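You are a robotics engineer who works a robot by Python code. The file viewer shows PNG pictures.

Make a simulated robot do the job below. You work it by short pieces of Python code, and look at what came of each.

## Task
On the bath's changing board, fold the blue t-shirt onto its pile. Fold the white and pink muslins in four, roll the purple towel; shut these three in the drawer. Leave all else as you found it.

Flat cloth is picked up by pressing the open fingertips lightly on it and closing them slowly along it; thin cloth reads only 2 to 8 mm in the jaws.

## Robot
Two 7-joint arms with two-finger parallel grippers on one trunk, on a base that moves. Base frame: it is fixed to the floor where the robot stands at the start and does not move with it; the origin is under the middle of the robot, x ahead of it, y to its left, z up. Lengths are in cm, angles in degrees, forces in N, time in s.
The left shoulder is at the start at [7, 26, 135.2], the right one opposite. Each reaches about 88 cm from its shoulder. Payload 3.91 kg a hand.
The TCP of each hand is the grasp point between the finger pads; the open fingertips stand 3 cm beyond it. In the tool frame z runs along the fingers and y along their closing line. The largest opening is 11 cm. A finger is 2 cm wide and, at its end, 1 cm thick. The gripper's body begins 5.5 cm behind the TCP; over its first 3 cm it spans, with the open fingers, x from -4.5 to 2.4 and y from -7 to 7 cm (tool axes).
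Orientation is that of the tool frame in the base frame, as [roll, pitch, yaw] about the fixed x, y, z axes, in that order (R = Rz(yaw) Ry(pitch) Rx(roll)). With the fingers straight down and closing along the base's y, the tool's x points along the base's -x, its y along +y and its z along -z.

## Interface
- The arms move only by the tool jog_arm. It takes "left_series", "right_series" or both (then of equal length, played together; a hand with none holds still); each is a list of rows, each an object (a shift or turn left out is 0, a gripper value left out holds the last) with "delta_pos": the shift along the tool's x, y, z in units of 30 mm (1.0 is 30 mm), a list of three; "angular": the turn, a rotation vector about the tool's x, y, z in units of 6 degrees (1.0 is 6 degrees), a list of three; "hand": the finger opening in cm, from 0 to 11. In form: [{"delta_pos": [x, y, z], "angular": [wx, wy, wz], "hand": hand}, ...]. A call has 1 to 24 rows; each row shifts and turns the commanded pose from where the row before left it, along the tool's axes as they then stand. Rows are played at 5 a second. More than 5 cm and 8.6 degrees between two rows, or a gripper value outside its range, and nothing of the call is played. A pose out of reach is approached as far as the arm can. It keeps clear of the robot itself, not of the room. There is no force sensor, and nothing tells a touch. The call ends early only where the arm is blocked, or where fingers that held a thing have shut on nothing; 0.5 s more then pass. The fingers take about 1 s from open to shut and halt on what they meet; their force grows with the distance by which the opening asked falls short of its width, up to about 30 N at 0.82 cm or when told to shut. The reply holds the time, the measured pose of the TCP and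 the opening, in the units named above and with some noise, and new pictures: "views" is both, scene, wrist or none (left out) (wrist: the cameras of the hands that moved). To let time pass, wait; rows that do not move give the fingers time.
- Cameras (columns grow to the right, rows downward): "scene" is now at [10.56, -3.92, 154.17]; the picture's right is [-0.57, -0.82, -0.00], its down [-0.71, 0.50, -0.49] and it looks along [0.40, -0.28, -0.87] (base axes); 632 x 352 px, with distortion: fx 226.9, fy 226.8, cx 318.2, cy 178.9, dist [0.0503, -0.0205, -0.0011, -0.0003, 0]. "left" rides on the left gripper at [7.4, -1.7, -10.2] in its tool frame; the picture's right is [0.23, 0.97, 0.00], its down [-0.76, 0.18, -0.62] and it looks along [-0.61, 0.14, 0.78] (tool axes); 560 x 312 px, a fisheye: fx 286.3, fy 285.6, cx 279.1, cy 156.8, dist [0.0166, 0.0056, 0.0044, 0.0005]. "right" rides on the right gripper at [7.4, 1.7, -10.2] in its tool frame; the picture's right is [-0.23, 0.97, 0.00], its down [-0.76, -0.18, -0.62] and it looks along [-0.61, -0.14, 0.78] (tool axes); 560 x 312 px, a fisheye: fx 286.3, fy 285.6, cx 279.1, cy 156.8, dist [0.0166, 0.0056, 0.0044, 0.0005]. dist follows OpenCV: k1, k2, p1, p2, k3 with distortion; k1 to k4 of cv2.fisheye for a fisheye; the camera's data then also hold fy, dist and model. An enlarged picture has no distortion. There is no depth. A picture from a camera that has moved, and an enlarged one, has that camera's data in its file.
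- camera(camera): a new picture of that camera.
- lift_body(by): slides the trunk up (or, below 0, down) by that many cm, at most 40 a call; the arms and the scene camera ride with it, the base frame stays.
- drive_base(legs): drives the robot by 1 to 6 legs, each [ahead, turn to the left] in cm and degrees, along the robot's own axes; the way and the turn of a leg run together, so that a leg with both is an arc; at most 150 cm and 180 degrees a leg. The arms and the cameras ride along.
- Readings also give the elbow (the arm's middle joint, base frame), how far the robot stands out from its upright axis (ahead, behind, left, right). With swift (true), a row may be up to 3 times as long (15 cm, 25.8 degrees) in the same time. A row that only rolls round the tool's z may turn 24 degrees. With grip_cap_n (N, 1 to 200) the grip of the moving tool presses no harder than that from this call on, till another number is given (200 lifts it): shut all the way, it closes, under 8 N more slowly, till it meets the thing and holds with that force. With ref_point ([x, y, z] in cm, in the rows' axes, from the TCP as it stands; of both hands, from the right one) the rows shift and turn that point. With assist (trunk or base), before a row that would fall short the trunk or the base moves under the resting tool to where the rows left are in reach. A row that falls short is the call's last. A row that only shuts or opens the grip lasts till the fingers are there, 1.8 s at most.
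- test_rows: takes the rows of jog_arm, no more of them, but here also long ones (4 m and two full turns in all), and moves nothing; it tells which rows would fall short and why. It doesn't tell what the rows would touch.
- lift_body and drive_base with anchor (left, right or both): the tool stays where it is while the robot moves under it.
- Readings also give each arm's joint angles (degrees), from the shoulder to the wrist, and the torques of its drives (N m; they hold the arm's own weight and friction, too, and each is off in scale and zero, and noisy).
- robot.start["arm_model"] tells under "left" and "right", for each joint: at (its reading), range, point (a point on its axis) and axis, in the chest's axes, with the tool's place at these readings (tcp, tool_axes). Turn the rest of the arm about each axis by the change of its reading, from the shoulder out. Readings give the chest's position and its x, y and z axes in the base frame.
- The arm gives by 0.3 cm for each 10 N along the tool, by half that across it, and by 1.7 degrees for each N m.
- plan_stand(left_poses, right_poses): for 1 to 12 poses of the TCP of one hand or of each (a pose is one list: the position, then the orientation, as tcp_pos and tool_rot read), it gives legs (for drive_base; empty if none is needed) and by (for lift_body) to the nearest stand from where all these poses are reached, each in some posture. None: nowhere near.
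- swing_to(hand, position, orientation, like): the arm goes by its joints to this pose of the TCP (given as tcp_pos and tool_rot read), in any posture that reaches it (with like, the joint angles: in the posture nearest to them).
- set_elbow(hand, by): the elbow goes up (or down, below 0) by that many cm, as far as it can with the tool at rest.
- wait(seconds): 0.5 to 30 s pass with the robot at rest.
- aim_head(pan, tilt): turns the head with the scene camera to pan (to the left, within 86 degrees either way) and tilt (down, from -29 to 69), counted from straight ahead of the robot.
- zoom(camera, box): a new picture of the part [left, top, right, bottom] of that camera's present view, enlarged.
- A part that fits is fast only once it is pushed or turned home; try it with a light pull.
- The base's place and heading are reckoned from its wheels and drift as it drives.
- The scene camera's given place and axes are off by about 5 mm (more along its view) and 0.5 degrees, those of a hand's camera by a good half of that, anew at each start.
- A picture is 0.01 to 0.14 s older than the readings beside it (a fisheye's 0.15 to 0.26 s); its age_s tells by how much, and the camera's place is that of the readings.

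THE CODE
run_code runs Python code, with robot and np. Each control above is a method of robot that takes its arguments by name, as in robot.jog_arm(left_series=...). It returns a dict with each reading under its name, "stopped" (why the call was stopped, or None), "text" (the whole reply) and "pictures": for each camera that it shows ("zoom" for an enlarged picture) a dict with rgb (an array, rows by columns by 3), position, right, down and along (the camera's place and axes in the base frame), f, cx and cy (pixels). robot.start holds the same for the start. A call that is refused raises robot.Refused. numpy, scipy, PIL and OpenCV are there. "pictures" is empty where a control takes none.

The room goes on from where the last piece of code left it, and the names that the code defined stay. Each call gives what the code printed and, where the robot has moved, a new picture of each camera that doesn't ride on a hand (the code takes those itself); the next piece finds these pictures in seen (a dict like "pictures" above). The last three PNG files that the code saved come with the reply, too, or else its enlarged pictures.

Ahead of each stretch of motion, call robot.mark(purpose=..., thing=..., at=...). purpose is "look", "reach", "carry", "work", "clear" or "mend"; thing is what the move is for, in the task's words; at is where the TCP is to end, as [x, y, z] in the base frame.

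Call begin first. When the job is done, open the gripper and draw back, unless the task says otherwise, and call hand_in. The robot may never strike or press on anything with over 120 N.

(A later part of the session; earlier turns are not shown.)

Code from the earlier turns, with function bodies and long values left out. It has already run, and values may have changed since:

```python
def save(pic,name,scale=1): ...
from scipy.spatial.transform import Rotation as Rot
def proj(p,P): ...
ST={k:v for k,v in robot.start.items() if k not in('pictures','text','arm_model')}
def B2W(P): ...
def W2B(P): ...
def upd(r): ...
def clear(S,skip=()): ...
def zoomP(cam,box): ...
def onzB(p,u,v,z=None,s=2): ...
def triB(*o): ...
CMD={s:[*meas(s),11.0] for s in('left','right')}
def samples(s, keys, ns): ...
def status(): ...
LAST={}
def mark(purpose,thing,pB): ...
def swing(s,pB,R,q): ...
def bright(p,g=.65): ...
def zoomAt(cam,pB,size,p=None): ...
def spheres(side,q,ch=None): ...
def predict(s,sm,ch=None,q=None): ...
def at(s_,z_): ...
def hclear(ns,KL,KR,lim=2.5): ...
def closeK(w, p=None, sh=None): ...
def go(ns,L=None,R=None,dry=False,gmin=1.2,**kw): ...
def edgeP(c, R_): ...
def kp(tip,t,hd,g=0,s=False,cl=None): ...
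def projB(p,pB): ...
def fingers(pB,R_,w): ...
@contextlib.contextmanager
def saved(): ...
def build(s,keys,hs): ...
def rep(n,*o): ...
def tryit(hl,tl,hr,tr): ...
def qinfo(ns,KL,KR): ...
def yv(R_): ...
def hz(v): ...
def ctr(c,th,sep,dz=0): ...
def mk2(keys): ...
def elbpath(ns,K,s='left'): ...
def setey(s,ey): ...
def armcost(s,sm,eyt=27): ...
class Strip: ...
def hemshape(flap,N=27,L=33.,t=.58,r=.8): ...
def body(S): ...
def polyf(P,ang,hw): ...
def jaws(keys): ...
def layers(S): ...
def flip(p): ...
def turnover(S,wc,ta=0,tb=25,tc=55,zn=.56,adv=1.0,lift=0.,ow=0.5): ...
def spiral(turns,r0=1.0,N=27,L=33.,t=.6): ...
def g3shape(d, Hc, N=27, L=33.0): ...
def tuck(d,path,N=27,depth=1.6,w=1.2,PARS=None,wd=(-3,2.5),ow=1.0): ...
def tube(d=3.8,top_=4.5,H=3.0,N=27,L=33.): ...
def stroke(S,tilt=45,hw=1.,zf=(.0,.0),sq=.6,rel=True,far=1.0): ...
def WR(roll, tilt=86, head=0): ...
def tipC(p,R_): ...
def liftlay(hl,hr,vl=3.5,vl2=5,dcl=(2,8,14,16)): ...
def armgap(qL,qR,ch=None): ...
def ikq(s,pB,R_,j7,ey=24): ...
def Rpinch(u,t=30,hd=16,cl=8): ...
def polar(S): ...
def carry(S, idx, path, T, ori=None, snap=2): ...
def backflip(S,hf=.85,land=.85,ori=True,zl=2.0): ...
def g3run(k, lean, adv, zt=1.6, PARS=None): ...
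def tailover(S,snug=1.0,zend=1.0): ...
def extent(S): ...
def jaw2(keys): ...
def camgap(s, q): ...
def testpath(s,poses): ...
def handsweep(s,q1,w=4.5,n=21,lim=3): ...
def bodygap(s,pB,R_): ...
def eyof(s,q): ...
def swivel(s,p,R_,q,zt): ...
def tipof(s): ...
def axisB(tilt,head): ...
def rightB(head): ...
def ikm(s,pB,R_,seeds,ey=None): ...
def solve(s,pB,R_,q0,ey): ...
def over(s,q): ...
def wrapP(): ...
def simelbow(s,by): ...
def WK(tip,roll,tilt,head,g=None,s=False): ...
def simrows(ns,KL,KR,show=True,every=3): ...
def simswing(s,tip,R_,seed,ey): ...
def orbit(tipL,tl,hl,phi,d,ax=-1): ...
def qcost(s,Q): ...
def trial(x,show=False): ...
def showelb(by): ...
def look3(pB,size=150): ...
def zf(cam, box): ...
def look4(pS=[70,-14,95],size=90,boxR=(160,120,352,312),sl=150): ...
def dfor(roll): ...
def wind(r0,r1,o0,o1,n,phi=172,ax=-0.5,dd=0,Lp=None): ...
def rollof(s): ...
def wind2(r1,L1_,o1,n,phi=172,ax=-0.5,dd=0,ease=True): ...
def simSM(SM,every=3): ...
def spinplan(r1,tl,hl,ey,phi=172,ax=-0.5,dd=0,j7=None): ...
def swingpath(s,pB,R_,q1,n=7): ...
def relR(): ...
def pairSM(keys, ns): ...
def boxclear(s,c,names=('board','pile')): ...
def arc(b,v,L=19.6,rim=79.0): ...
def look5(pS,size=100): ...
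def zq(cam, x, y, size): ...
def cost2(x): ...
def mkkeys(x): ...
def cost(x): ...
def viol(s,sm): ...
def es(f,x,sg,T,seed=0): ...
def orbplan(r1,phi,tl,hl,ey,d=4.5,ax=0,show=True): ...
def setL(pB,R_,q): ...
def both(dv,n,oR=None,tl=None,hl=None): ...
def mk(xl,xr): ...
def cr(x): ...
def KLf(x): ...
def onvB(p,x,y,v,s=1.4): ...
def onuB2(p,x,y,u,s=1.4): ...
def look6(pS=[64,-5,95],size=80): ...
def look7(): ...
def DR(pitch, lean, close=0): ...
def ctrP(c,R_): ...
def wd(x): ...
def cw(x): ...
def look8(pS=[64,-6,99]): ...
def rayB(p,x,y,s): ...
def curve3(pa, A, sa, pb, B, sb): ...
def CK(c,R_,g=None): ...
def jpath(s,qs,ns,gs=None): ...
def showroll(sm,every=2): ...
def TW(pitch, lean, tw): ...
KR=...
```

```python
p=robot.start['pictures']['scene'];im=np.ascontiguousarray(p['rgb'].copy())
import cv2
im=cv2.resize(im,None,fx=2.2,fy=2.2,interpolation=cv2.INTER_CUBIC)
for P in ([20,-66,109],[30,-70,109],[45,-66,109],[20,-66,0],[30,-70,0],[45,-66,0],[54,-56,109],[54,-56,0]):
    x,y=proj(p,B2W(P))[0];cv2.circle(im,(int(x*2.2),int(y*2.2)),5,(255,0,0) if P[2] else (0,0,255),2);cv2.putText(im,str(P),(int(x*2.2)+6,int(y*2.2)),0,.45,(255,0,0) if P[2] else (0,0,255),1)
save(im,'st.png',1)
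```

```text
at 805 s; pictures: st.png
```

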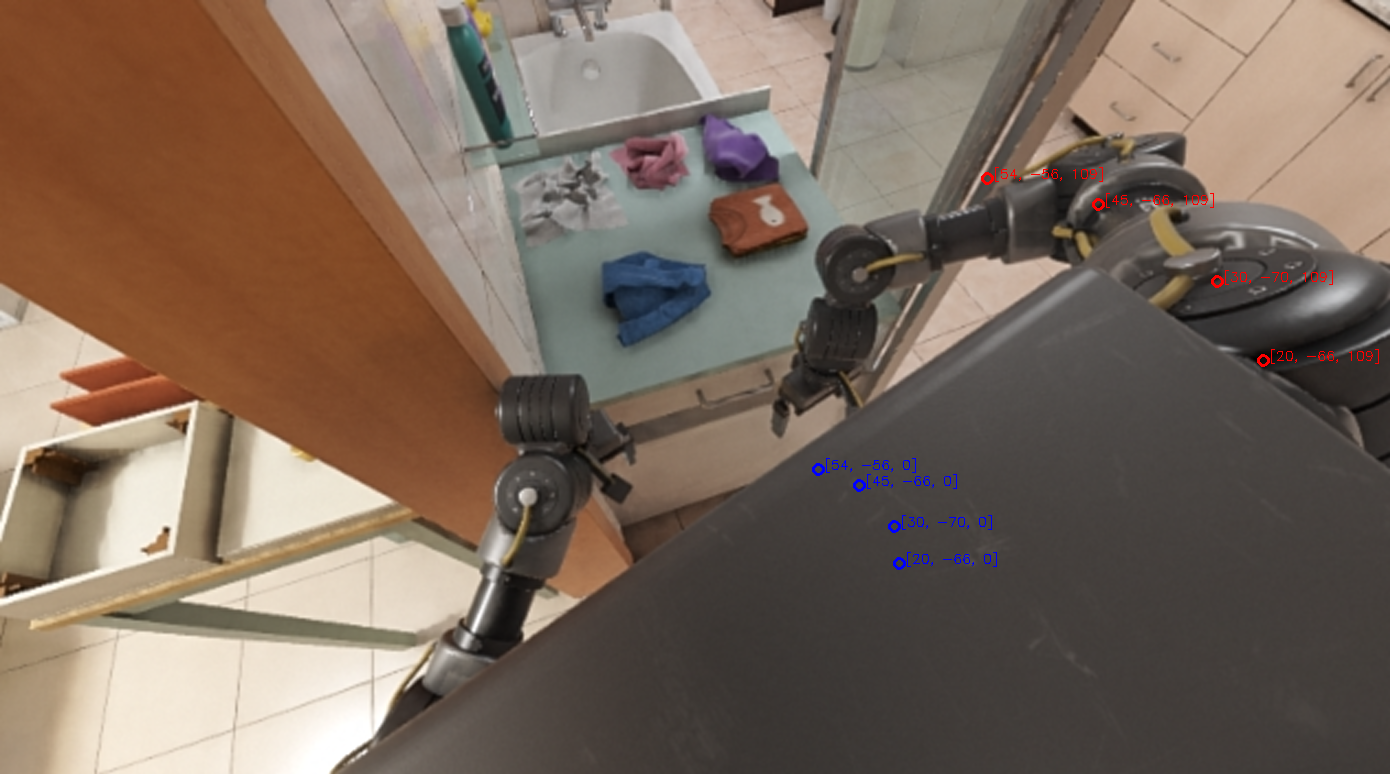

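```python
mark('mend','purple towel',ctrP([41.5,-31,87],TW(-7,26,-70)))
r=upd(robot.set_elbow(hand='right',by=-0.8));print(r['stopped']);status()
KR=[CK([42.3,-31,86.5],TW(-10,25,-35),1.25),CK([41.5,-31,87],TW(-7,26,-70))]
with saved(): simrows([6,6],None,KR,every=4)
```

```text
None
L [ 59.5   -4.86 108.43] err [ 0.01 -0.1   0.02] 0.3 w 0.6 q [-7, 10, -15, 136, -38, -70, 142] elb [ 21.   9. 105.] {'wall': (1.8, 9)}
R [ 43.38 -30.37  84.07] err [ 0.08 -0.05 -0.01] 0.2 w 1.45 q [-33, 3, -10, 112, -30, -55, 45] elb [ 14. -52. 110.] {}
  t 805.6 chest [ 20.44 -23.58 142.92]
   3 L R[-34, -3, -4, 113, -36, -59, 64] m4 el[13, -49, 110] d39.5 ax9.6 gap8.0 arm27.0
   7 L R[-35, -10, 5, 114, -46, -62, 90] m-0 el[12, -45, 110] d39.4 ax8.7 gap8.0 arm26.7
  11 L R[-34, -10, 7, 114, -54, -63, 118] m-0 el[13, -45, 110] d39.5 ax8.1 gap8.0 arm24.4
   {'left': (0.0, {'wall': (2.0, 9)}), 'right': (0.01, {})} steps [(0.0, 0.0), (0.2, 7.2)]
at 806 s; pictures: scene
```

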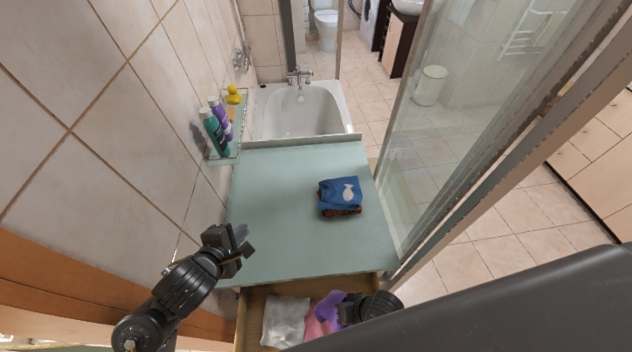

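```python
r=upd(robot.set_elbow(hand='right',by=-1.5));print(r['stopped']);status()
with saved(): simrows([6,6],None,KR,every=4)
Q,e,w=predict('right',samples('right',KR,[6,6]))
if min(eyof('right',q) for q in Q)>=2:
    go([6,6],R=KR,quiet=True)
    look5([44,-31,84],120)
```

```text
None
L [ 59.47  -4.81 108.4 ] err [-0.02 -0.05 -0.01] 0.3 w 0.6 q [-6, 10, -15, 136, -39, -70, 143] elb [ 21.   9. 105.] {'wall': (1.6, 9)}
R [ 43.41 -30.35  84.08] err [ 0.11 -0.03 -0.  ] 0.1 w 1.45 q [-32, 6, -13, 112, -29, -55, 48] elb [ 15. -54. 109.] {}
  t 806.5 chest [ 20.44 -23.49 142.82]
   3 L R[-34, 0, -6, 113, -35, -58, 67] m6 el[13, -51, 110] d39.5 ax9.6 gap8.0 arm27.0
   7 L R[-35, -8, 2, 114, -45, -61, 93] m1 el[12, -46, 110] d39.4 ax8.7 gap8.0 arm26.7
  11 L R[-34, -10, 7, 114, -55, -63, 119] m-0 el[13, -45, 110] d39.5 ax8.1 gap8.0 arm24.4
   {'left': (0.0, {'wall': (1.9, 9)}), 'right': (0.01, {})} steps [(0.0, 0.0), (0.2, 7.2)]
at 807 s; pictures: scene
```

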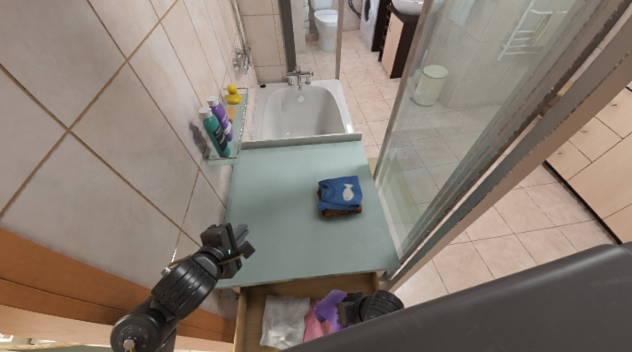

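```python
k=CK([41.5,-31,87],TW(-7,26,-70))
q1,e=solve('right',k[0],k[1],np.array(ST['right_joint angles'])+[0,0,0,0,0,0,70],30);print(e)
swingpath('right',k[0],k[1],q1,5)
swing('right',k[0],k[1],q1)
look5([44,-31,84],120)
```

```text
0.00012290612048274703
[-31.   7. -12. 115. -43. -59. 134.] [ 16. -55. 109.] {}
   [44.0, -29.1, 81.4] d39.8 ax10.5 m9 g8.0
   [43.5, -28.9, 81.8] d39.6 ax9.9 m10 g8.0
   [43.0, -28.9, 82.2] d39.5 ax9.2 m10 g8.0
   [42.5, -28.9, 82.6] d39.4 ax8.6 m10 g8.0
   [42.0, -29.0, 82.9] d39.5 ax8.1 m10 g8.0
L [ 59.46  -4.75 108.41] err [-0.03  0.01  0.  ] 0.3 w 0.6 q [-6, 10, -15, 136, -39, -70, 143] elb [ 21.   9. 105.] {'wall': (1.6, 9)}
R [ 41.63 -30.27  85.53] err [-0.05  0.03 -0.04] 0.2 w 1.43 q [-32, 6, -10, 115, -44, -59, 132] elb [ 15. -54. 109.] {}
  t 809.1 chest [ 20.41 -23.43 142.81]
at 810 s; pictures: scene, tw.png, full2.png
```

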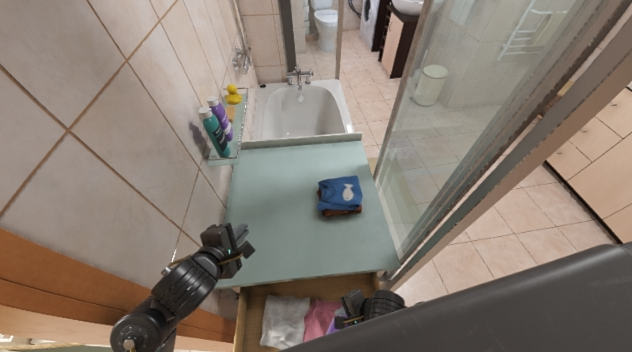

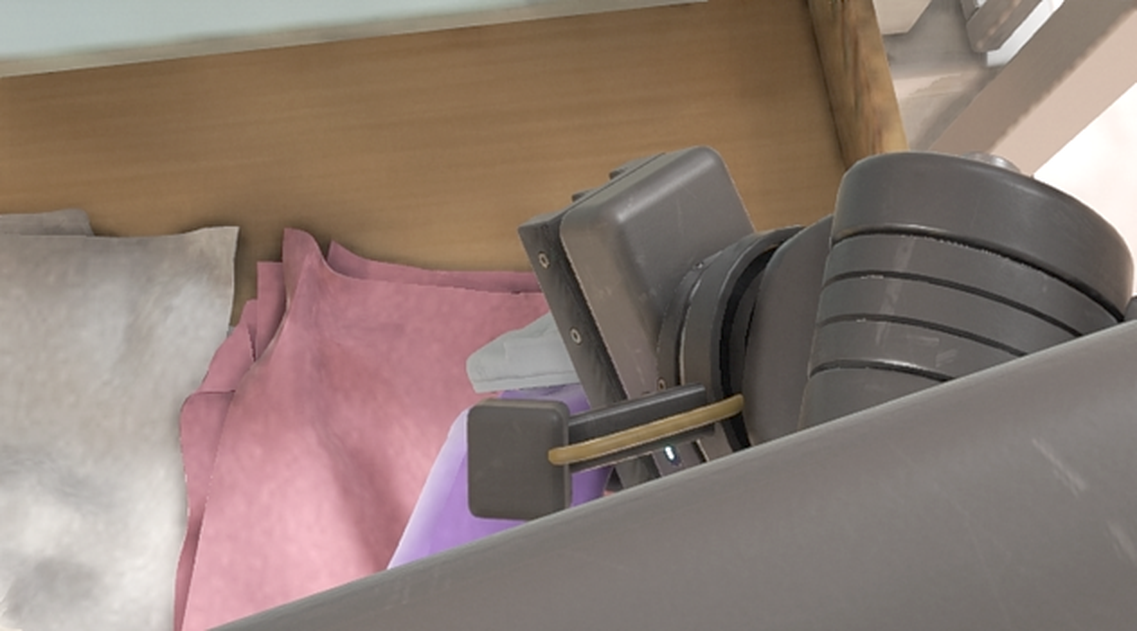

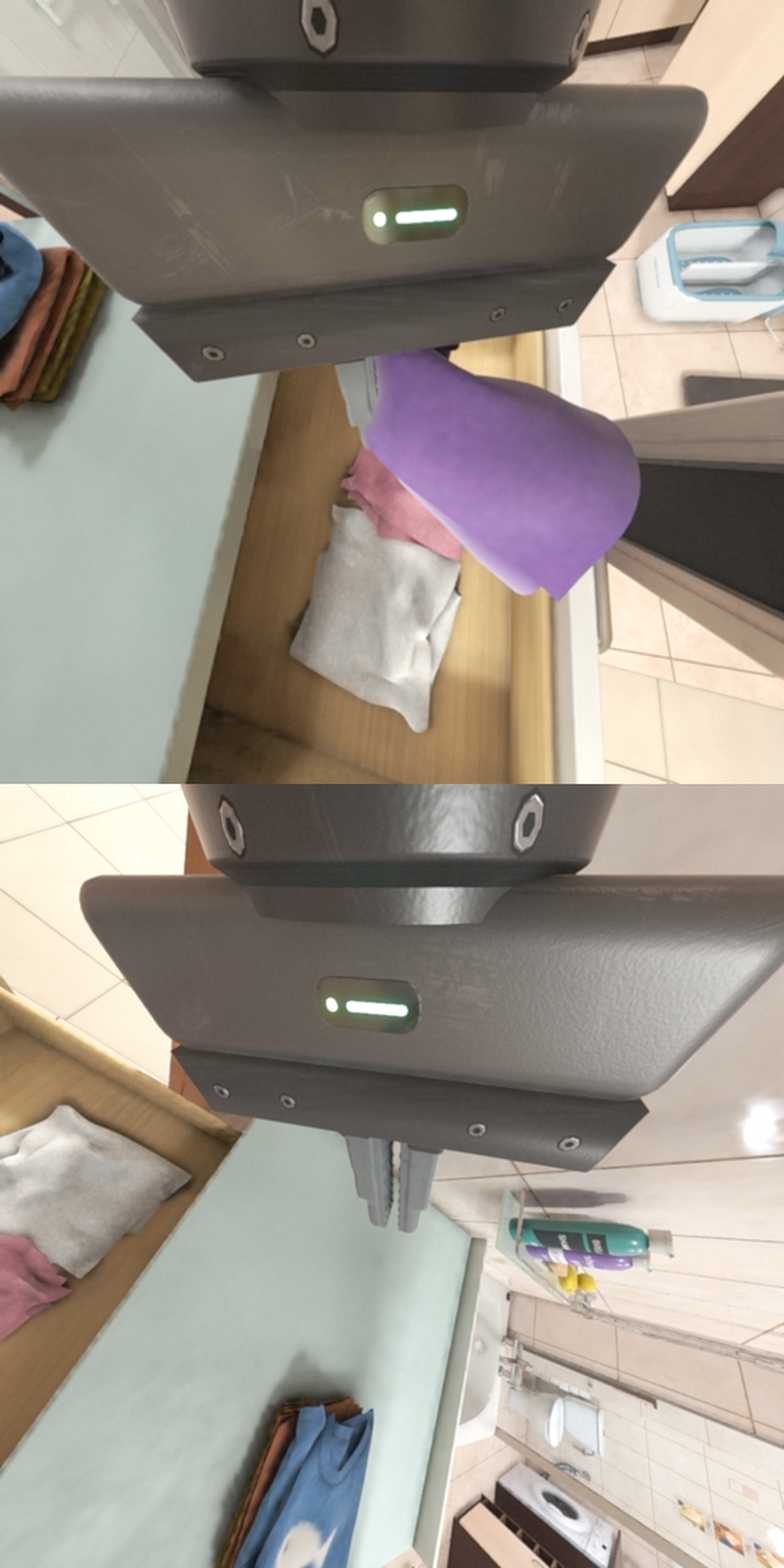

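```python
kL=WK([43,-11,86],0,50,-52,0.6)
qL,e=solve('left',kL[0],kL[1],[-30,3,5,115,-40,-30,0],28)
swingpath('left',kL[0],kL[1],qL,7)
kR=CK([42.5,-37,85],DR(-6,6,0))
for ey in (29,32):
    qR,e=solve('right',kR[0],kR[1],[-30,8,-15,112,0,-70,30],ey);print(e);swingpath('right',kR[0],kR[1],qR,5)
```

```text
[-31.   3.   5. 110. -60. -31.  -9.] [  6.   2. 109.] {'wall': (1.1, 9)}
   [61.7, -5.3, 106.6] d39.5 ax8.3 m12 g8.0
   [60.2, -6.0, 102.4] d36.1 ax9.6 m12 g8.0
   [58.0, -6.8, 98.3] d32.5 ax11.0 m11 g8.0
   [55.1, -7.8, 94.5] d29.0 ax12.4 m10 g8.0
   [51.5, -8.8, 91.1] d25.7 ax13.8 m10 g8.0
   [47.5, -9.9, 88.2] d23.0 ax15.1 m9 g8.0
   [43.0, -11.0, 86.0] d21.2 ax16.4 m8 g8.0
0.0004288038236558804
[-32.   6. -24. 115.  20. -74.  13.] [ 15. -54. 109.] {}
   [41.9, -28.9, 82.9] d39.5 ax8.0 m10 g8.0
   [43.9, -30.4, 82.1] d40.2 ax10.3 m10 g8.0
   [44.7, -32.4, 81.5] d41.6 ax11.7 m9 g8.0
   [44.4, -34.5, 80.9] d43.5 ax12.3 m9 g8.0
   [43.0, -36.5, 80.4] d45.7 ax11.9 m9 g8.0
0.00023779566428845598
[-31.  11. -27. 115.  13. -74.  25.] [ 16. -57. 109.] {}
   [41.9, -28.9, 82.9] d39.5 ax8.0 m10 g8.0
   [43.5, -30.5, 82.1] d40.4 ax10.0 m10 g8.0
   [44.2, -32.4, 81.4] d41.8 ax11.3 m11 g8.0
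   [44.0, -34.4, 80.9] d43.6 ax12.0 m12 g8.0
   [43.0, -36.5, 80.4] d45.7 ax11.9 m12 g8.0
at 810 s; pictures: none, as the robot has not moved
```

```python
KL=[WK([59,-10,101],75,54,-17,0.6),WK([51,-12,92],38,53,-30),WK([43,-12,86],0,52,-47)]
KR=[CK([42,-33,86.5],TW(-8,22,-42),1.25),CK([42.4,-36,85.5],TW(-8,13,-12)),CK([42.5,-37,85],DR(-7,7,0))]
with saved(): simrows([7,8,8],KL,KR,every=3)
```

```text
2 L[-18, -9, -7, 134, -26, -66, 97] m-0 el[16, -4, 106] R[-31, 9, -13, 115, -41, -59, 123] m11 el[16, -56, 109] d37.2 ax7.6 gap8.0 arm21.6
   5 L[-23, -8, -15, 130, -8, -59, 67] m-0 el[12, -5, 107] R[-31, 12, -17, 116, -36, -59, 110] m14 el[17, -58, 109] d34.2 ax7.2 gap8.0 arm18.5
   8 L[-26, -4, -16, 127, -11, -51, 56] m3 el[10, -3, 108] R[-29, 16, -20, 116, -32, -61, 99] m16 el[18, -60, 109] d31.9 ax8.4 gap8.0 arm16.8
  11 L[-28, 2, -18, 123, -14, -44, 46] m7 el[8, 1, 108] R[-28, 20, -25, 116, -25, -64, 87] m18 el[20, -62, 110] d29.8 ax11.2 gap8.0 arm17.3
  14 L[-30, 8, -19, 120, -17, -37, 34] m11 el[6, 5, 109] R[-26, 23, -31, 116, -18, -66, 77] m20 el[21, -63, 110] d28.4 ax14.2 gap8.0 arm18.9
  17 L[-30, 15, -22, 116, -20, -29, 21] m15 el[6, 9, 109] R[-24, 25, -35, 116, -15, -69, 72] m21 el[23, -64, 110] d27.8 ax17.6 gap8.0 arm18.8
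  20 L[-29, 21, -25, 113, -22, -24, 6] m19 el[6, 13, 110] R[-22, 26, -38, 115, -13, -71, 69] m21 el[24, -64, 110] d27.8 ax20.6 gap8.0 arm19.9
  22 L[-29, 23, -26, 111, -23, -22, -1] m20 el[6, 14, 111] R[-21, 27, -40, 115, -12, -72, 68] m22 el[24, -65, 110] d28.0 ax21.5 gap8.0 arm20.6
   {'left': (0.01, {'wall': (3.4, 9)}), 'right': (0.01, {})} steps [(1.6, 7.5), (0.5, 4.8)]
at 810 s; pictures: none, as the robot has not moved
```

```python
qR,e=solve('right',kR[0],kR[1],[-30,8,-15,112,0,-70,30],31)
with saved():
    ST['right_joint angles']=qR.tolist();CMD['right'][0],CMD['right'][1]=B2W(kR[0]),kR[1]
    for tip,ro,ti,hd,ey in [([42,-16,86],0,52,-48,28),([42,-18,86],0,52,-52,28),([41,-16,86],0,52,-55,30)]:
        kL=WK(tip,ro,ti,hd,0.6);qL,e=solve('left',kL[0],kL[1],[-30,3,5,115,-40,-30,0],ey)
        swingpath('left',kL[0],kL[1],qL,13) if tip[1]==-18 else None
        q0=np.array(ST['left_joint angles']);print(tip,hd,qL.round(0),[clear(spheres('left',q0+(qL-q0)*t))['wall'][0] for t in np.linspace(0,.6,7)],armgap(qL,qR),W2B(kL[1]@np.array([7.4,-1.7,-10.2]))+kL[0])
```

```text
[42, -16, 86] -48 [-36.   4.  -9. 110. -40. -28. -15.] [1.6, 1.9, 2.3, 2.9, 3.8, 4.9, 6.3] (17.2, 14, 13) [30.73 -6.02 88.3 ]
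[-34.   4. -11. 109. -41. -30. -16.] [  4.   2. 110.] {'wall': (1.6, 9)}
   [61.7, -5.3, 106.6] d45.7 ax12.1 m12 g8.0
   [60.8, -6.4, 104.4] d43.5 ax13.4 m12 g8.0
   [59.8, -7.5, 102.2] d41.3 ax14.6 m12 g8.0
   [58.6, -8.5, 100.2] d39.0 ax15.5 m11 g8.0
   [57.2, -9.6, 98.2] d36.8 ax16.4 m11 g8.0
   [55.7, -10.7, 96.3] d34.7 ax17.1 m11 g8.0
   [54.1, -11.8, 94.5] d32.5 ax17.6 m10 g8.0
   [52.3, -12.8, 92.7] d30.5 ax18.1 m10 g8.0
   [50.5, -13.9, 91.1] d28.5 ax18.4 m10 g8.0
   [48.5, -14.9, 89.7] d26.7 ax18.7 m9 g8.0
   [46.4, -16.0, 88.3] d25.1 ax19.0 m9 g8.0
   [44.2, -17.0, 87.1] d23.8 ax19.2 m9 g8.0
   [42.0, -18.0, 86.0] d22.7 ax19.4 m8 g8.0
[42, -18, 86] -52 [-34.   4. -11. 109. -41. -30. -16.] [1.6, 1.9, 2.4, 3.0, 3.9, 4.9, 6.2] (15.7, 14, 13) [31.45 -7.26 88.3 ]
[41, -16, 86] -55 [-33.   7.  -9. 110. -47. -28. -13.] [1.6, 1.7, 1.9, 2.3, 3.0, 3.8, 5.0] (18.2, 14, 13) [31.03 -4.72 88.3 ]
at 810 s; pictures: none, as the robot has not moved
```

```python
mark('carry','purple towel',kR[0])
swing('right',kR[0],kR[1],qR)
kL=WK([42,-15,86],0,42,-48,0.6);qL,e=solve('left',kL[0],kL[1],[-30,3,5,115,-40,-30,0],28)
q0=np.array(ST['left_joint angles']);cw=[clear(spheres('left',q0+(qL-q0)*t))['wall'][0] for t in np.linspace(0,.6,7)];print(qL.round(0),cw,armgap(qL,ST['right_joint angles']),eyof('left',qL))
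assert min(cw)>=cw[0]-.05
mark('look','purple towel',kL[0])
swing('left',kL[0],kL[1],qL)
look5([44,-36,82],120)
```

```text
Traceback (most recent call last):
  File "code514", line 2, in <module>
    swing('right',kR[0],kR[1],qR)
    ~~~~~^^^^^^^^^^^^^^^^^^^^^^^^
  File "code21", line 18, in swing
    r=upd(robot.swing_to(hand=s,position=[float(x) for x in B2W(pB)],orientation=[float(x) for x in rpy(R)],like=[float(x) for x in q]))
          ~~~~~~~~~~~~~~^^^^^^^^^^^^^^^^^^^^^^^^^^^^^^^^^^^^^^^^^^^^^^^^^^^^^^^^^^^^^^^^^^^^^^^^^^^^^^^^^^^^^^^^^^^^^^^^^^^^^^^^^^^^^^^
Refused: it found no way there; nothing moved
at 810 s; pictures: scene
```

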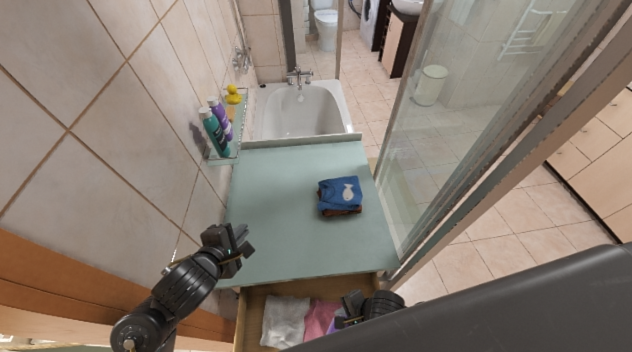

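```python
KR=[CK([42,-33,86.5],TW(-8,22,-42),1.25),CK([42.4,-36,85.5],TW(-8,13,-12)),CK([42.5,-37,85],DR(-7,7,0))]
go([5,5,4],R=KR,dry=True)
KR2=KR+[CK([43.5,-39,79],DR(0,2,0)),CK([44,-39.5,74],DR(0,0,0))]
go([5,5,4,5,4],R=KR2,dry=True)
with saved(): simrows([5,5,4,5,4],None,KR2,every=3)
```

```text
rows 14 max step 0.8 cm 6.9 deg
  right q [-21, 27, -40, 115, -11, -72, 67] ikerr 0.00 dq 7 maxJ5 43 elb [ 24. -65. 110.] {}
  test: every row is in reach
rows 23 max step 1.6 cm 6.9 deg
  right q [-15, 20, -36, 89, -16, -64, 64] ikerr 0.01 dq 7 maxJ5 43 elb [ 27. -60. 107.] {'dright': (2.2, 14)}
  test: every row is in reach
   2 L R[-31, 10, -14, 115, -39, -59, 118] m12 el[16, -56, 109] d40.3 ax8.8 gap8.0 arm26.5
   5 L R[-29, 15, -20, 116, -33, -61, 101] m15 el[18, -59, 109] d41.6 ax9.7 gap8.0 arm27.6
   8 L R[-27, 21, -28, 116, -22, -65, 82] m18 el[20, -62, 110] d43.7 ax10.9 gap8.0 arm27.9
  11 L R[-23, 25, -37, 116, -12, -69, 69] m21 el[23, -64, 110] d44.9 ax11.6 gap8.0 arm27.4
  14 L R[-22, 25, -36, 114, -15, -73, 67] m20 el[24, -64, 109] d46.3 ax12.4 gap8.0 arm27.4
  17 L R[-21, 19, -27, 104, -26, -73, 67] m17 el[23, -60, 108] d49.9 ax15.4 gap8.0 arm29.0
  20 L R[-17, 20, -32, 94, -20, -68, 65] m18 el[26, -60, 107] d53.2 ax18.5 gap8.0 arm31.3
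  22 L R[-15, 20, -36, 89, -16, -64, 64] m18 el[27, -60, 107] d54.8 ax20.0 gap8.0 arm32.6
   {'left': (0.0, {'wall': (2.0, 9)}), 'right': (0.01, {'dright': (2.2, 14)})} steps [(0.0, 0.0), (1.6, 6.9)]
at 810 s; pictures: scene
```

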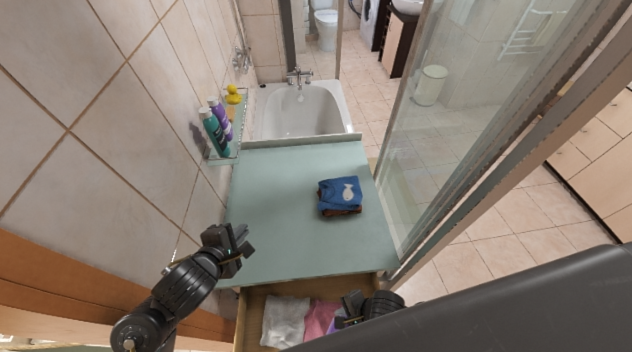

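```python
mark('carry','purple towel',KR[-1][0])
go([5,5,4],R=KR,quiet=True)
kL=WK([42,-15,86],0,42,-48,0.6);qL,e=solve('left',kL[0],kL[1],[-30,3,5,115,-40,-30,0],28)
q0=np.array(ST['left_joint angles']);cw=[clear(spheres('left',q0+(qL-q0)*t))['wall'][0] for t in np.linspace(0,.6,7)];print(qL.round(0),cw,armgap(qL,ST['right_joint angles']),eyof('left',qL))
assert min(cw)>=cw[0]-.05
mark('look','purple towel',kL[0])
swing('left',kL[0],kL[1],qL)
look5([44,-36,82],120)
```

```text
L [ 59.45  -4.76 108.42] err [-0.04 -0.    0.01] 0.3 w 0.6 q [-6, 10, -15, 136, -39, -70, 143] elb [ 21.   9. 105.] {'wall': (1.6, 9)}
R [ 42.7  -36.79  83.39] err [ 0.01  0.02 -0.03] 0.1 w 1.45 q [-20, 27, -40, 115, -11, -72, 68] elb [ 25. -65. 110.] {}
  t 813.6 chest [ 20.4  -23.45 142.85]
[-35.   4. -12. 115. -36. -43. -13.] [1.6, 2.0, 2.6, 3.3, 4.2, 5.3, 6.6] (16.9, 14, 13) 8.3
L [ 40.65 -13.54  88.2 ] err [-0.01 -0.03 -0.03] 0.2 w 0.6 q [-34, 4, -12, 115, -36, -43, -13] elb [  4.   2. 110.] {}
R [ 42.69 -36.77  83.39] err [-0.    0.04 -0.03] 0.0 w 1.45 q [-21, 27, -40, 115, -12, -72, 68] elb [ 25. -65. 110.] {}
  t 817.2 chest [ 20.39 -23.45 142.82]
at 817 s; pictures: scene, tw.png, full2.png
```

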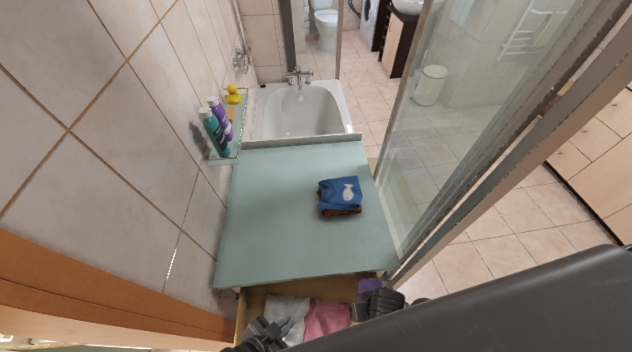

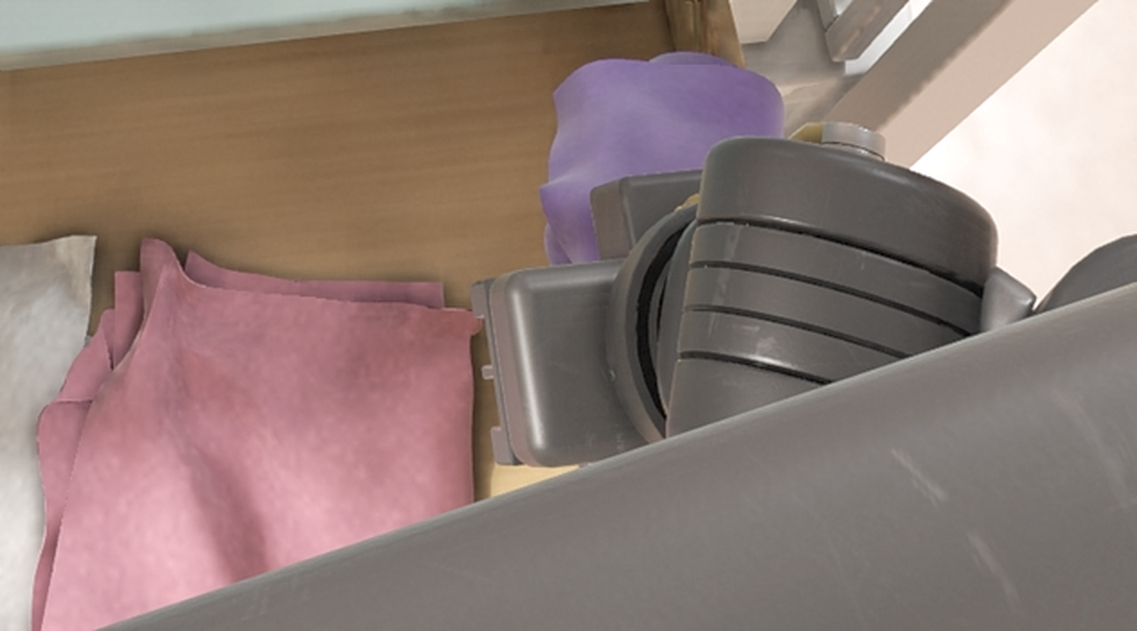

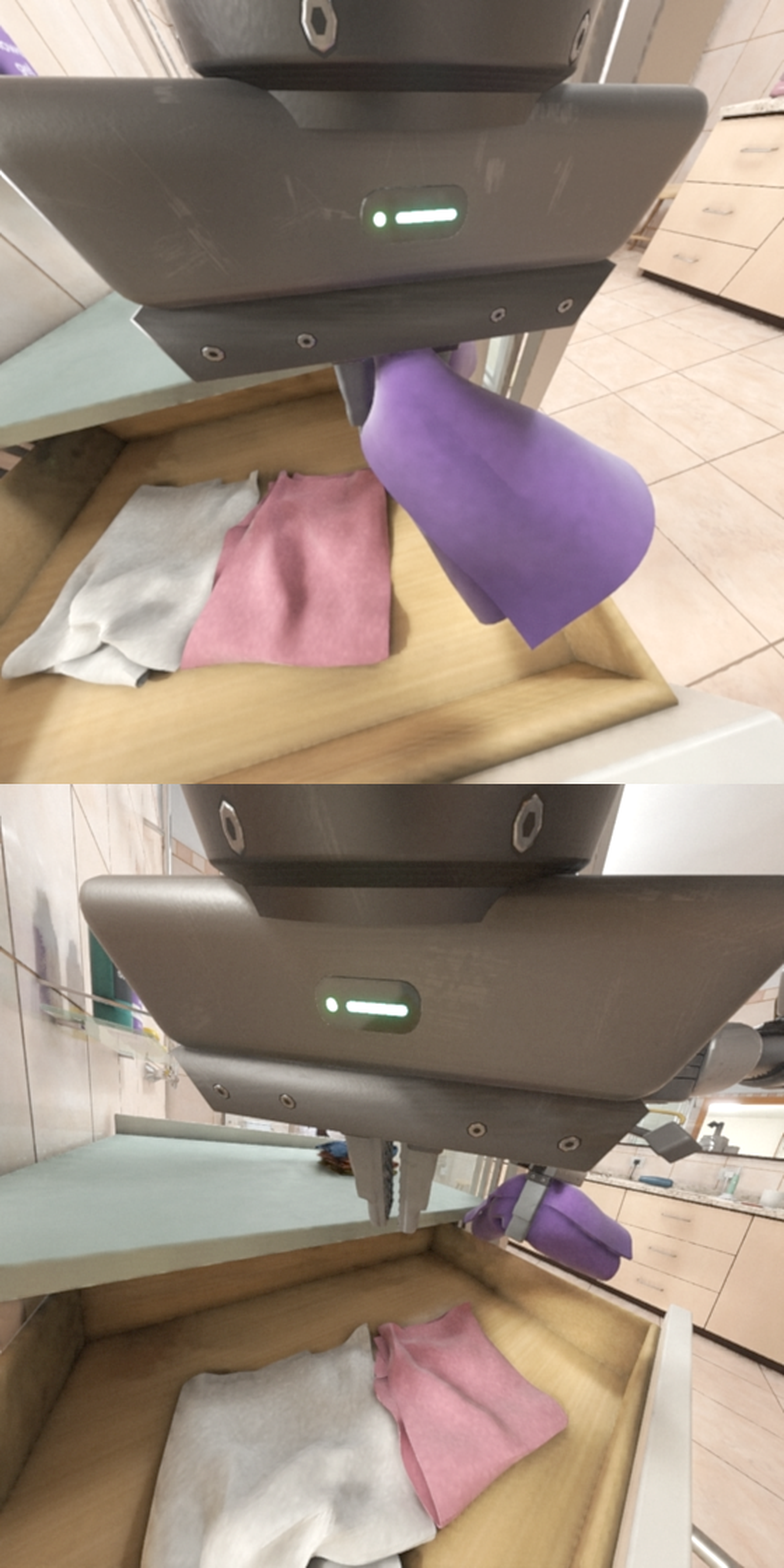

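```python
zl=zoomAt('left',[43,-38,82],150);LAST['zl']=zl;save(bright(zl,.6),'zl.png',1.8)
zs=LAST['s'];fr=LAST['fr']
for zz in (78,80,82,84,86):
    print(zz,'far',[onzB(zs,x,y,zz,1.8).round(1).tolist() for x,y in[(555,95),(600,60),(700,53),(783,115)]],'foot',[onzB(fr,x,y,zz,1.4).round(1).tolist() for x,y in[(488,622),(532,648),(654,520)]])
```

```text
78 far [[51.8, -37.6, 78.0], [52.8, -39.5, 78.0], [52.7, -43.2, 78.0], [50.3, -45.6, 78.0]] foot [[33.8, -38.4, 78.0], [32.7, -39.7, 78.0], [35.4, -48.0, 78.0]]
80 far [[51.3, -37.2, 80.0], [52.3, -39.1, 80.0], [52.2, -42.7, 80.0], [49.9, -45.1, 80.0]] foot [[33.8, -38.1, 80.0], [32.9, -39.3, 80.0], [35.3, -46.5, 80.0]]
82 far [[50.9, -36.9, 82.0], [51.9, -38.7, 82.0], [51.7, -42.2, 82.0], [49.5, -44.5, 82.0]] foot [[33.9, -37.9, 82.0], [33.1, -38.8, 82.0], [35.1, -44.9, 82.0]]
84 far [[50.4, -36.6, 84.0], [51.4, -38.3, 84.0], [51.3, -41.7, 84.0], [49.0, -44.0, 84.0]] foot [[34.0, -37.6, 84.0], [33.4, -38.4, 84.0], [35.0, -43.3, 84.0]]
86 far [[50.0, -36.2, 86.0], [50.9, -37.9, 86.0], [50.8, -41.3, 86.0], [48.6, -43.5, 86.0]] foot [[34.1, -37.3, 86.0], [33.6, -37.9, 86.0], [34.8, -41.8, 86.0]]
at 817 s; pictures: zl.png
```

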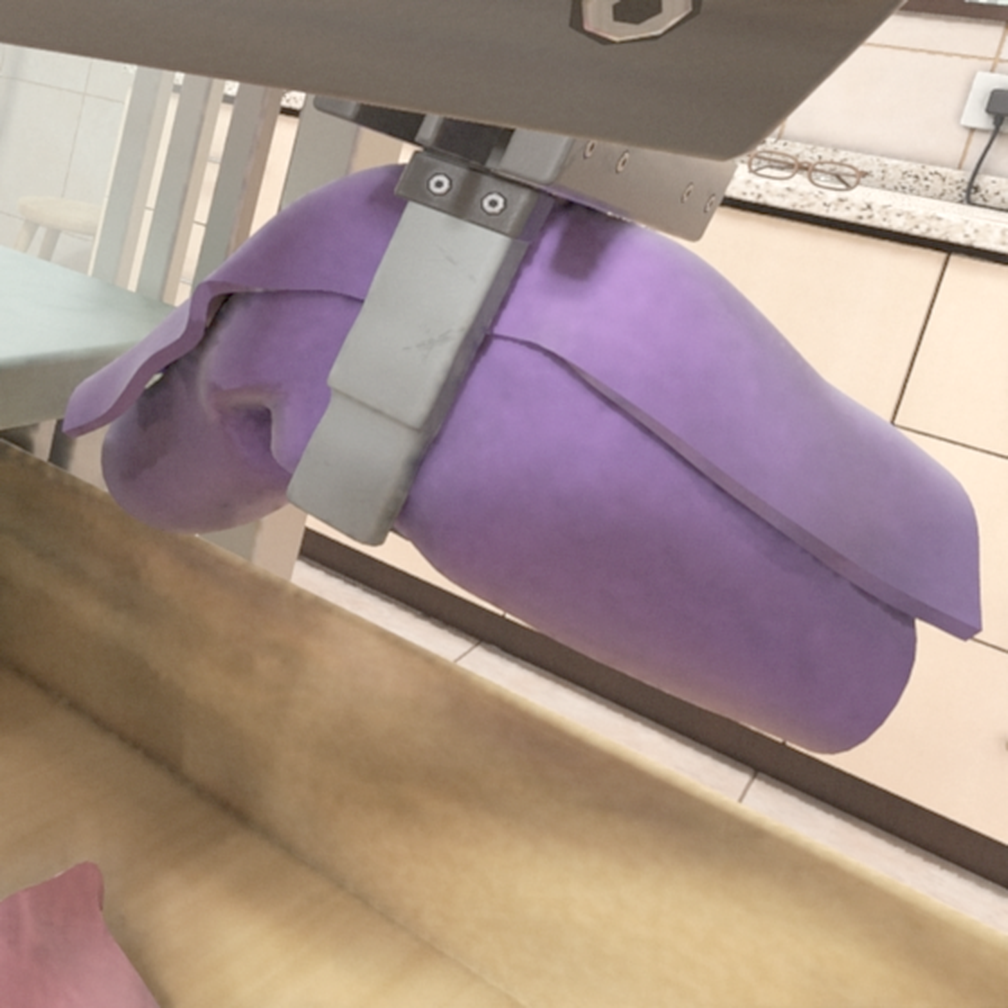

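```python
print('tail far corner',triB((zs,555,95,1.8),(zl,68,430,1.8)),'tail near corner',triB((fr,532,648,1.4),(zl,972,636,1.8)))
print('core near low',triB((fr,488,622,1.4),(zl,850,748,1.8)))
print('core far',triB((zs,690,53,1.8),(zl,105,465,1.8)),[onvB(zl,170,532,v,1.8).tolist() for v in(-38,-40,-42)])
print('top near',[onvB(zl,965,490,v,1.8).tolist() for v in(-39,-41,-43)])
print('kink',[onvB(zl,270,410,v,1.8).tolist() for v in(-36,-37)],'bottom at finger',onvB(zl,395,530,-36.5,1.8),'tail at finger',onvB(zl,490,335,-36.2,1.8))
print('pink right edge',[onzB(fr,x,y,69,1.4).round(1).tolist() for x,y in[(385,472),(390,560),(388,660)]],'corner floor',onzB(fr,578,662,68,1.4).round(1),'top',onzB(fr,678,703,75.3,1.4).round(1))
```

```text
tail far corner (array([ 51.43, -37.5 ,  78.97]), array([0.15, 0.15])) tail near corner (array([ 33.16, -38.8 ,  82.17]), array([0.01, 0.01]))
core near low (array([ 33.98, -38.19,  79.48]), array([0.17, 0.17]))
core far (array([ 53.13, -43.17,  76.27]), array([0.05, 0.05])) [[47.9, -38.0, 77.3], [48.9, -40.0, 76.5], [49.9, -42.0, 75.7]]
top near [[33.9, -39.0, 84.7], [34.0, -41.0, 84.3], [34.2, -43.0, 83.9]]
kink [[45.2, -36.0, 82.2], [45.6, -37.0, 81.9]] bottom at finger [ 42.  -36.5  80.4] tail at finger [ 41.1 -36.2  85.4]
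pink right edge [[46.1, -34.6, 69.0], [38.5, -33.6, 69.0], [33.1, -32.4, 69.0]] corner floor [ 30.5 -44.4  68. ] top [ 29.8 -45.1  75.3]
at 817 s; pictures: none, as the robot has not moved
```

```python
KA=[CK([43.2,-36.8,82.2],DR(-7,2,0),1.25),CK([45.8,-37.6,79.2],DR(-6,0,0)),CK([47.3,-38.2,77.3],DR(-5,-1,0))]
KB=[CK([46.2,-39,75],DR(-3,-4,0)),CK([43.9,-39.8,73.1],DR(0,-10,0))]
with saved():
    simrows([4,4,4],None,KA,every=4)
    for c in [CMD['right']]: print(boxclear('right',c,['board','dfront','dright','dfloor']))
    simrows([4,5],None,KB,every=3)
    print(boxclear('right',CMD['right'],['board','dfront','dright','dfloor']))
go([4,4,4,4,5],R=KA+KB,dry=True)
```

```text
3 L R[-14, 28, -51, 108, -1, -74, 67] m22 el[28, -64, 109] d26.4 ax21.8 gap8.0 arm17.0
   7 L R[-13, 24, -44, 101, -7, -71, 65] m20 el[28, -62, 108] d29.1 ax25.6 gap8.0 arm18.1
  11 L R[-12, 22, -41, 95, -11, -70, 64] m18 el[29, -61, 107] d31.0 ax28.0 gap8.0 arm19.0
   {'left': (0.0, {}), 'right': (0.01, {})} steps [(0.0, 0.0), (1.1, 1.5)]
3.455004505372095
   2 L R[-11, 21, -42, 91, -9, -69, 64] m18 el[29, -60, 107] d32.3 ax29.3 gap8.0 arm18.9
   5 L R[-10, 21, -45, 88, -7, -70, 65] m18 el[30, -60, 107] d33.6 ax30.1 gap8.0 arm18.4
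   8 L R[-9, 20, -48, 85, -5, -72, 65] m17 el[30, -59, 107] d34.5 ax30.5 gap8.0 arm17.7
   {'left': (0.0, {}), 'right': (0.01, {'dright': (2.1, 14)})} steps [(0.0, 0.0), (0.8, 1.6)]
0.6567084249772961
rows 21 max step 1.1 cm 1.6 deg
  right q [-9, 20, -48, 85, -5, -72, 65] ikerr 0.01 dq 4 maxJ5 11 elb [ 30. -59. 107.] {'dright': (2.1, 14)}
  test: every row is in reach
at 817 s; pictures: scene
```

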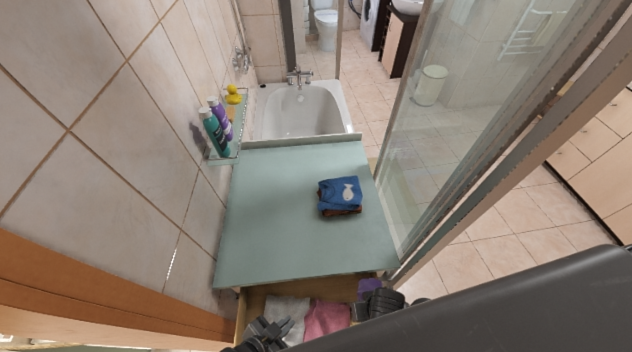

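```python
KA=[CK([43.0,-35.8,83.8],DR(-7,1,0),1.25),CK([44.8,-35.8,80.6],DR(-6,-3,0))]
mark('carry','purple towel',ctrP([43.9,-39.8,73.1],DR(0,-10,0)))
go([4,5],R=KA,quiet=True)
def look9(pS=[44,-38,76]):
    z=zoomAt('scene',[46,-37,pS[2]],100);LAST['s']=z;save(bright(z,.7),'tw.png',1.6)
    a=flip(zoomP('right',[0,0,560,312]));LAST['fr']=a
    b=zoomAt('left',pS,170);LAST['zl']=b
    save(np.hstack([bright(a,.75),bright(b,.6)]),'r.png',1.4)
look9([45,-38,77])
```

```text
L [ 40.69 -13.53  88.22] err [ 0.04 -0.03 -0.01] 0.3 w 0.6 q [-35, 4, -12, 115, -36, -43, -13] elb [  4.   2. 110.] {}
R [ 44.95 -35.79  79.  ] err [-0.02  0.09 -0.01] 0.1 w 1.45 q [-9, 24, -54, 103, 0, -78, 67] elb [ 30. -62. 108.] {}
  t 819.5 chest [ 20.4  -23.45 142.82]
at 820 s; pictures: scene, tw.png, r.png
```

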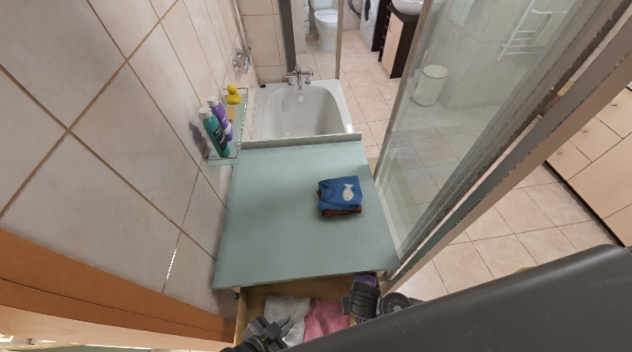

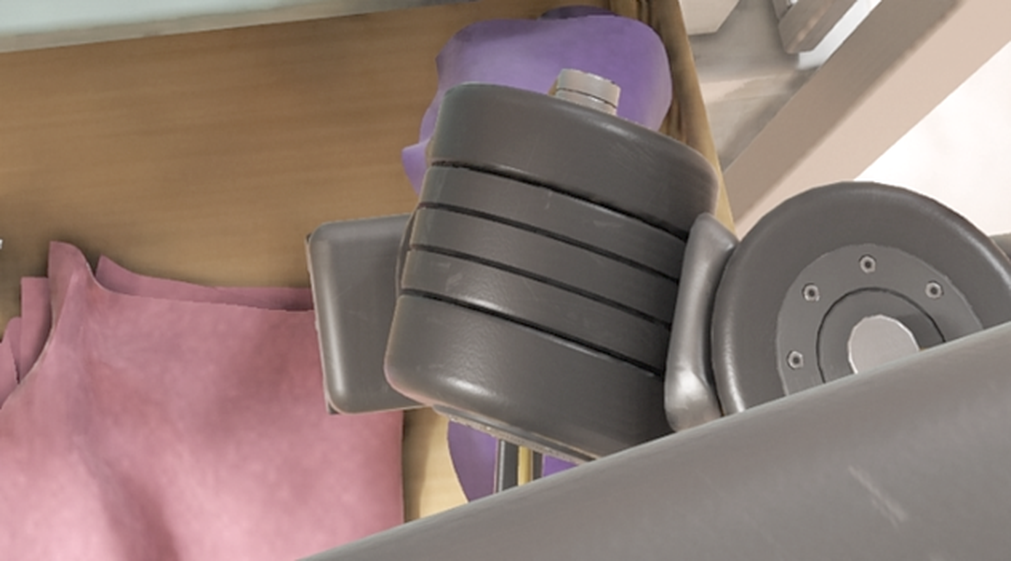

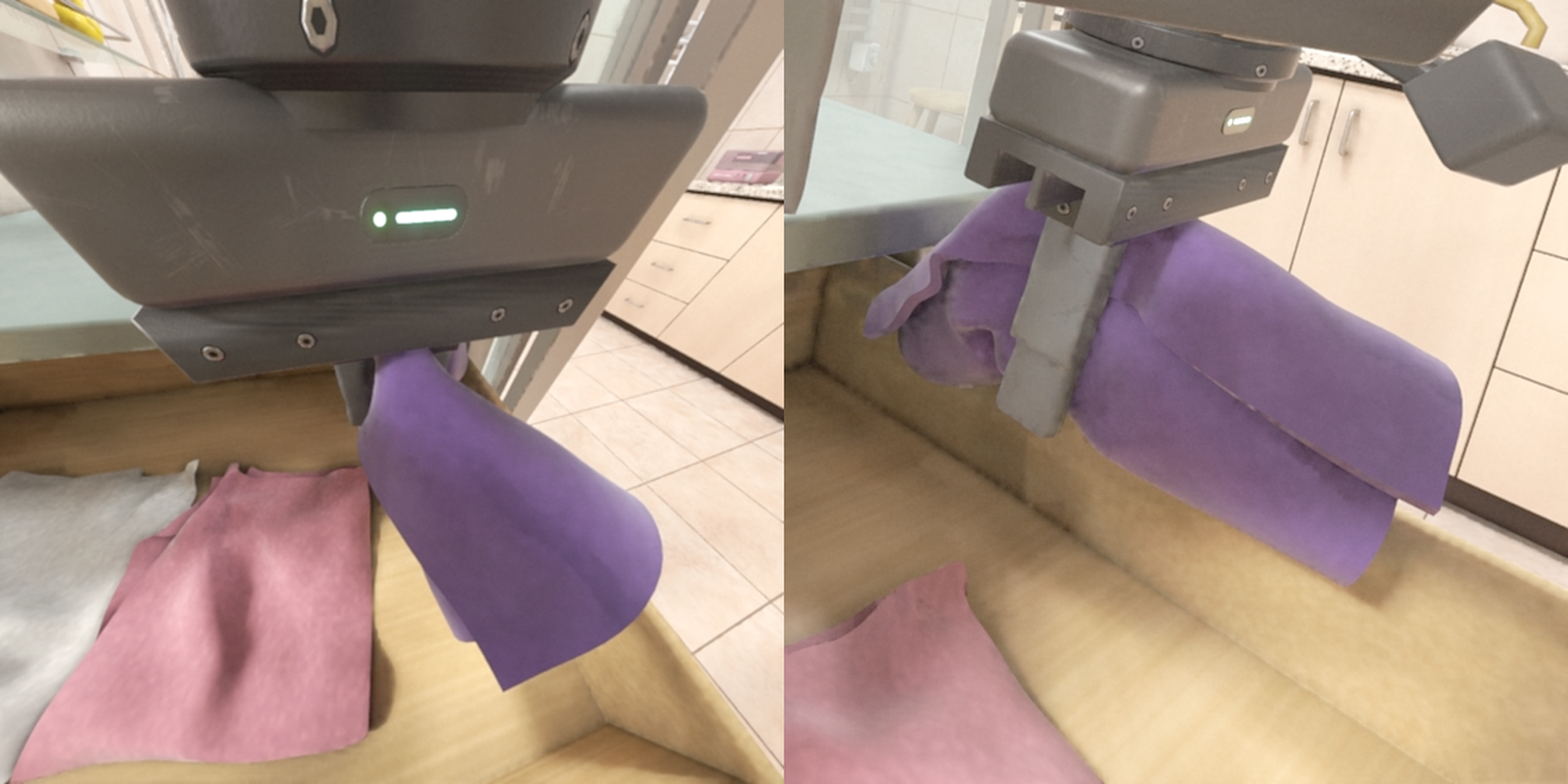

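```python
zs=LAST['s'];fr=LAST['fr'];zl=LAST['zl']
print('tail far corner',triB((zs,440,58,1.6),(zl,866-784,332,1.4)),'tail near corner',triB((fr,503,690,1.4),(zl,1435-784,515,1.4)))
print('core near low',triB((fr,462,640,1.4),(zl,1352-784,585,1.4)))
print('far right',[onzB(zs,668,60,zz,1.6).round(1).tolist() for zz in(74,76,78)],'core far',[onzB(zs,575,8,zz,1.6).round(1).tolist() for zz in(71,73)])
print('far low',[onvB(zl,960-784,386,v,1.4).tolist() for v in(-38,-40,-42)])
print('near right',[onzB(fr,662,555,zz,1.4).round(1).tolist() for zz in(77,79,81)])
```

```text
tail far corner (array([ 53.71, -36.57,  74.8 ]), array([0.01, 0.01])) tail near corner (array([ 35.03, -36.47,  78.6 ]), array([0.11, 0.11]))
core near low (array([ 36.02, -36.42,  75.71]), array([0.27, 0.27]))
far right [[53.0, -44.8, 74.0], [52.5, -44.3, 76.0], [52.1, -43.8, 78.0]] core far [[55.8, -42.5, 71.0], [55.3, -42.1, 73.0]]
far low [[49.8, -38.0, 74.1], [51.0, -40.0, 73.0], [52.1, -42.0, 72.0]]
near right [[36.2, -45.3, 77.0], [36.3, -43.2, 79.0], [36.4, -41.2, 81.0]]
at 820 s; pictures: none, as the robot has not moved
```

```python
KB=[CK([46.8,-36.3,78.3],DR(-5,-3,0),1.25),CK([48.3,-37,76.7],DR(-4,-3,0)),CK([46.4,-38.2,74.7],DR(-2,-6,0)),CK([43.0,-39.6,73.2],DR(0,-10,0))]
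with saved(): simrows([3,3,3,5],None,KB,every=3)
print([round(boxclear('right',c,['board','dfront','dright','dfloor']),1) for c in samples('right',KB,[3,3,3,5])])
go([3,3,3,5],R=KB,quiet=True)
look9([45,-39,72])
```

```text
2 L R[-10, 21, -46, 97, -5, -74, 64] m18 el[30, -60, 107] d28.9 ax26.2 gap8.0 arm16.5
   5 L R[-9, 19, -41, 92, -9, -72, 62] m17 el[30, -59, 106] d30.7 ax28.3 gap8.0 arm17.9
   8 L R[-9, 19, -44, 88, -7, -72, 63] m17 el[30, -59, 107] d32.5 ax29.6 gap8.0 arm17.8
  11 L R[-10, 20, -48, 86, -4, -72, 64] m17 el[30, -59, 107] d33.7 ax29.9 gap8.0 arm17.4
  13 L R[-10, 20, -49, 86, -3, -73, 64] m17 el[30, -59, 107] d34.2 ax30.0 gap8.0 arm17.2
   {'left': (0.0, {}), 'right': (0.01, {'board': (3.3, 13), 'dright': (2.2, 14)})} steps [(0.0, 0.0), (1.2, 1.4)]
[np.float64(6.0), np.float64(5.6), np.float64(5.1), np.float64(4.3), np.float64(3.5), np.float64(3.0), np.float64(3.1), np.float64(2.7), np.float64(2.1), np.float64(1.8), np.float64(1.4), np.float64(1.1), np.float64(0.9), np.float64(0.8)]
L [ 40.68 -13.55  88.23] err [ 0.03 -0.04  0.  ] 0.3 w 0.6 q [-35, 4, -12, 115, -36, -43, -13] elb [  4.   2. 110.] {}
R [ 42.91 -39.84  71.59] err [-0.09  0.04 -0.03] 0.3 w 1.45 q [-10, 20, -50, 86, -2, -72, 63] elb [ 29. -59. 107.] {'dright': (2.2, 14)}
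  t 823.5 chest [ 20.4  -23.47 142.82]
at 824 s; pictures: scene, tw.png, r.png
```

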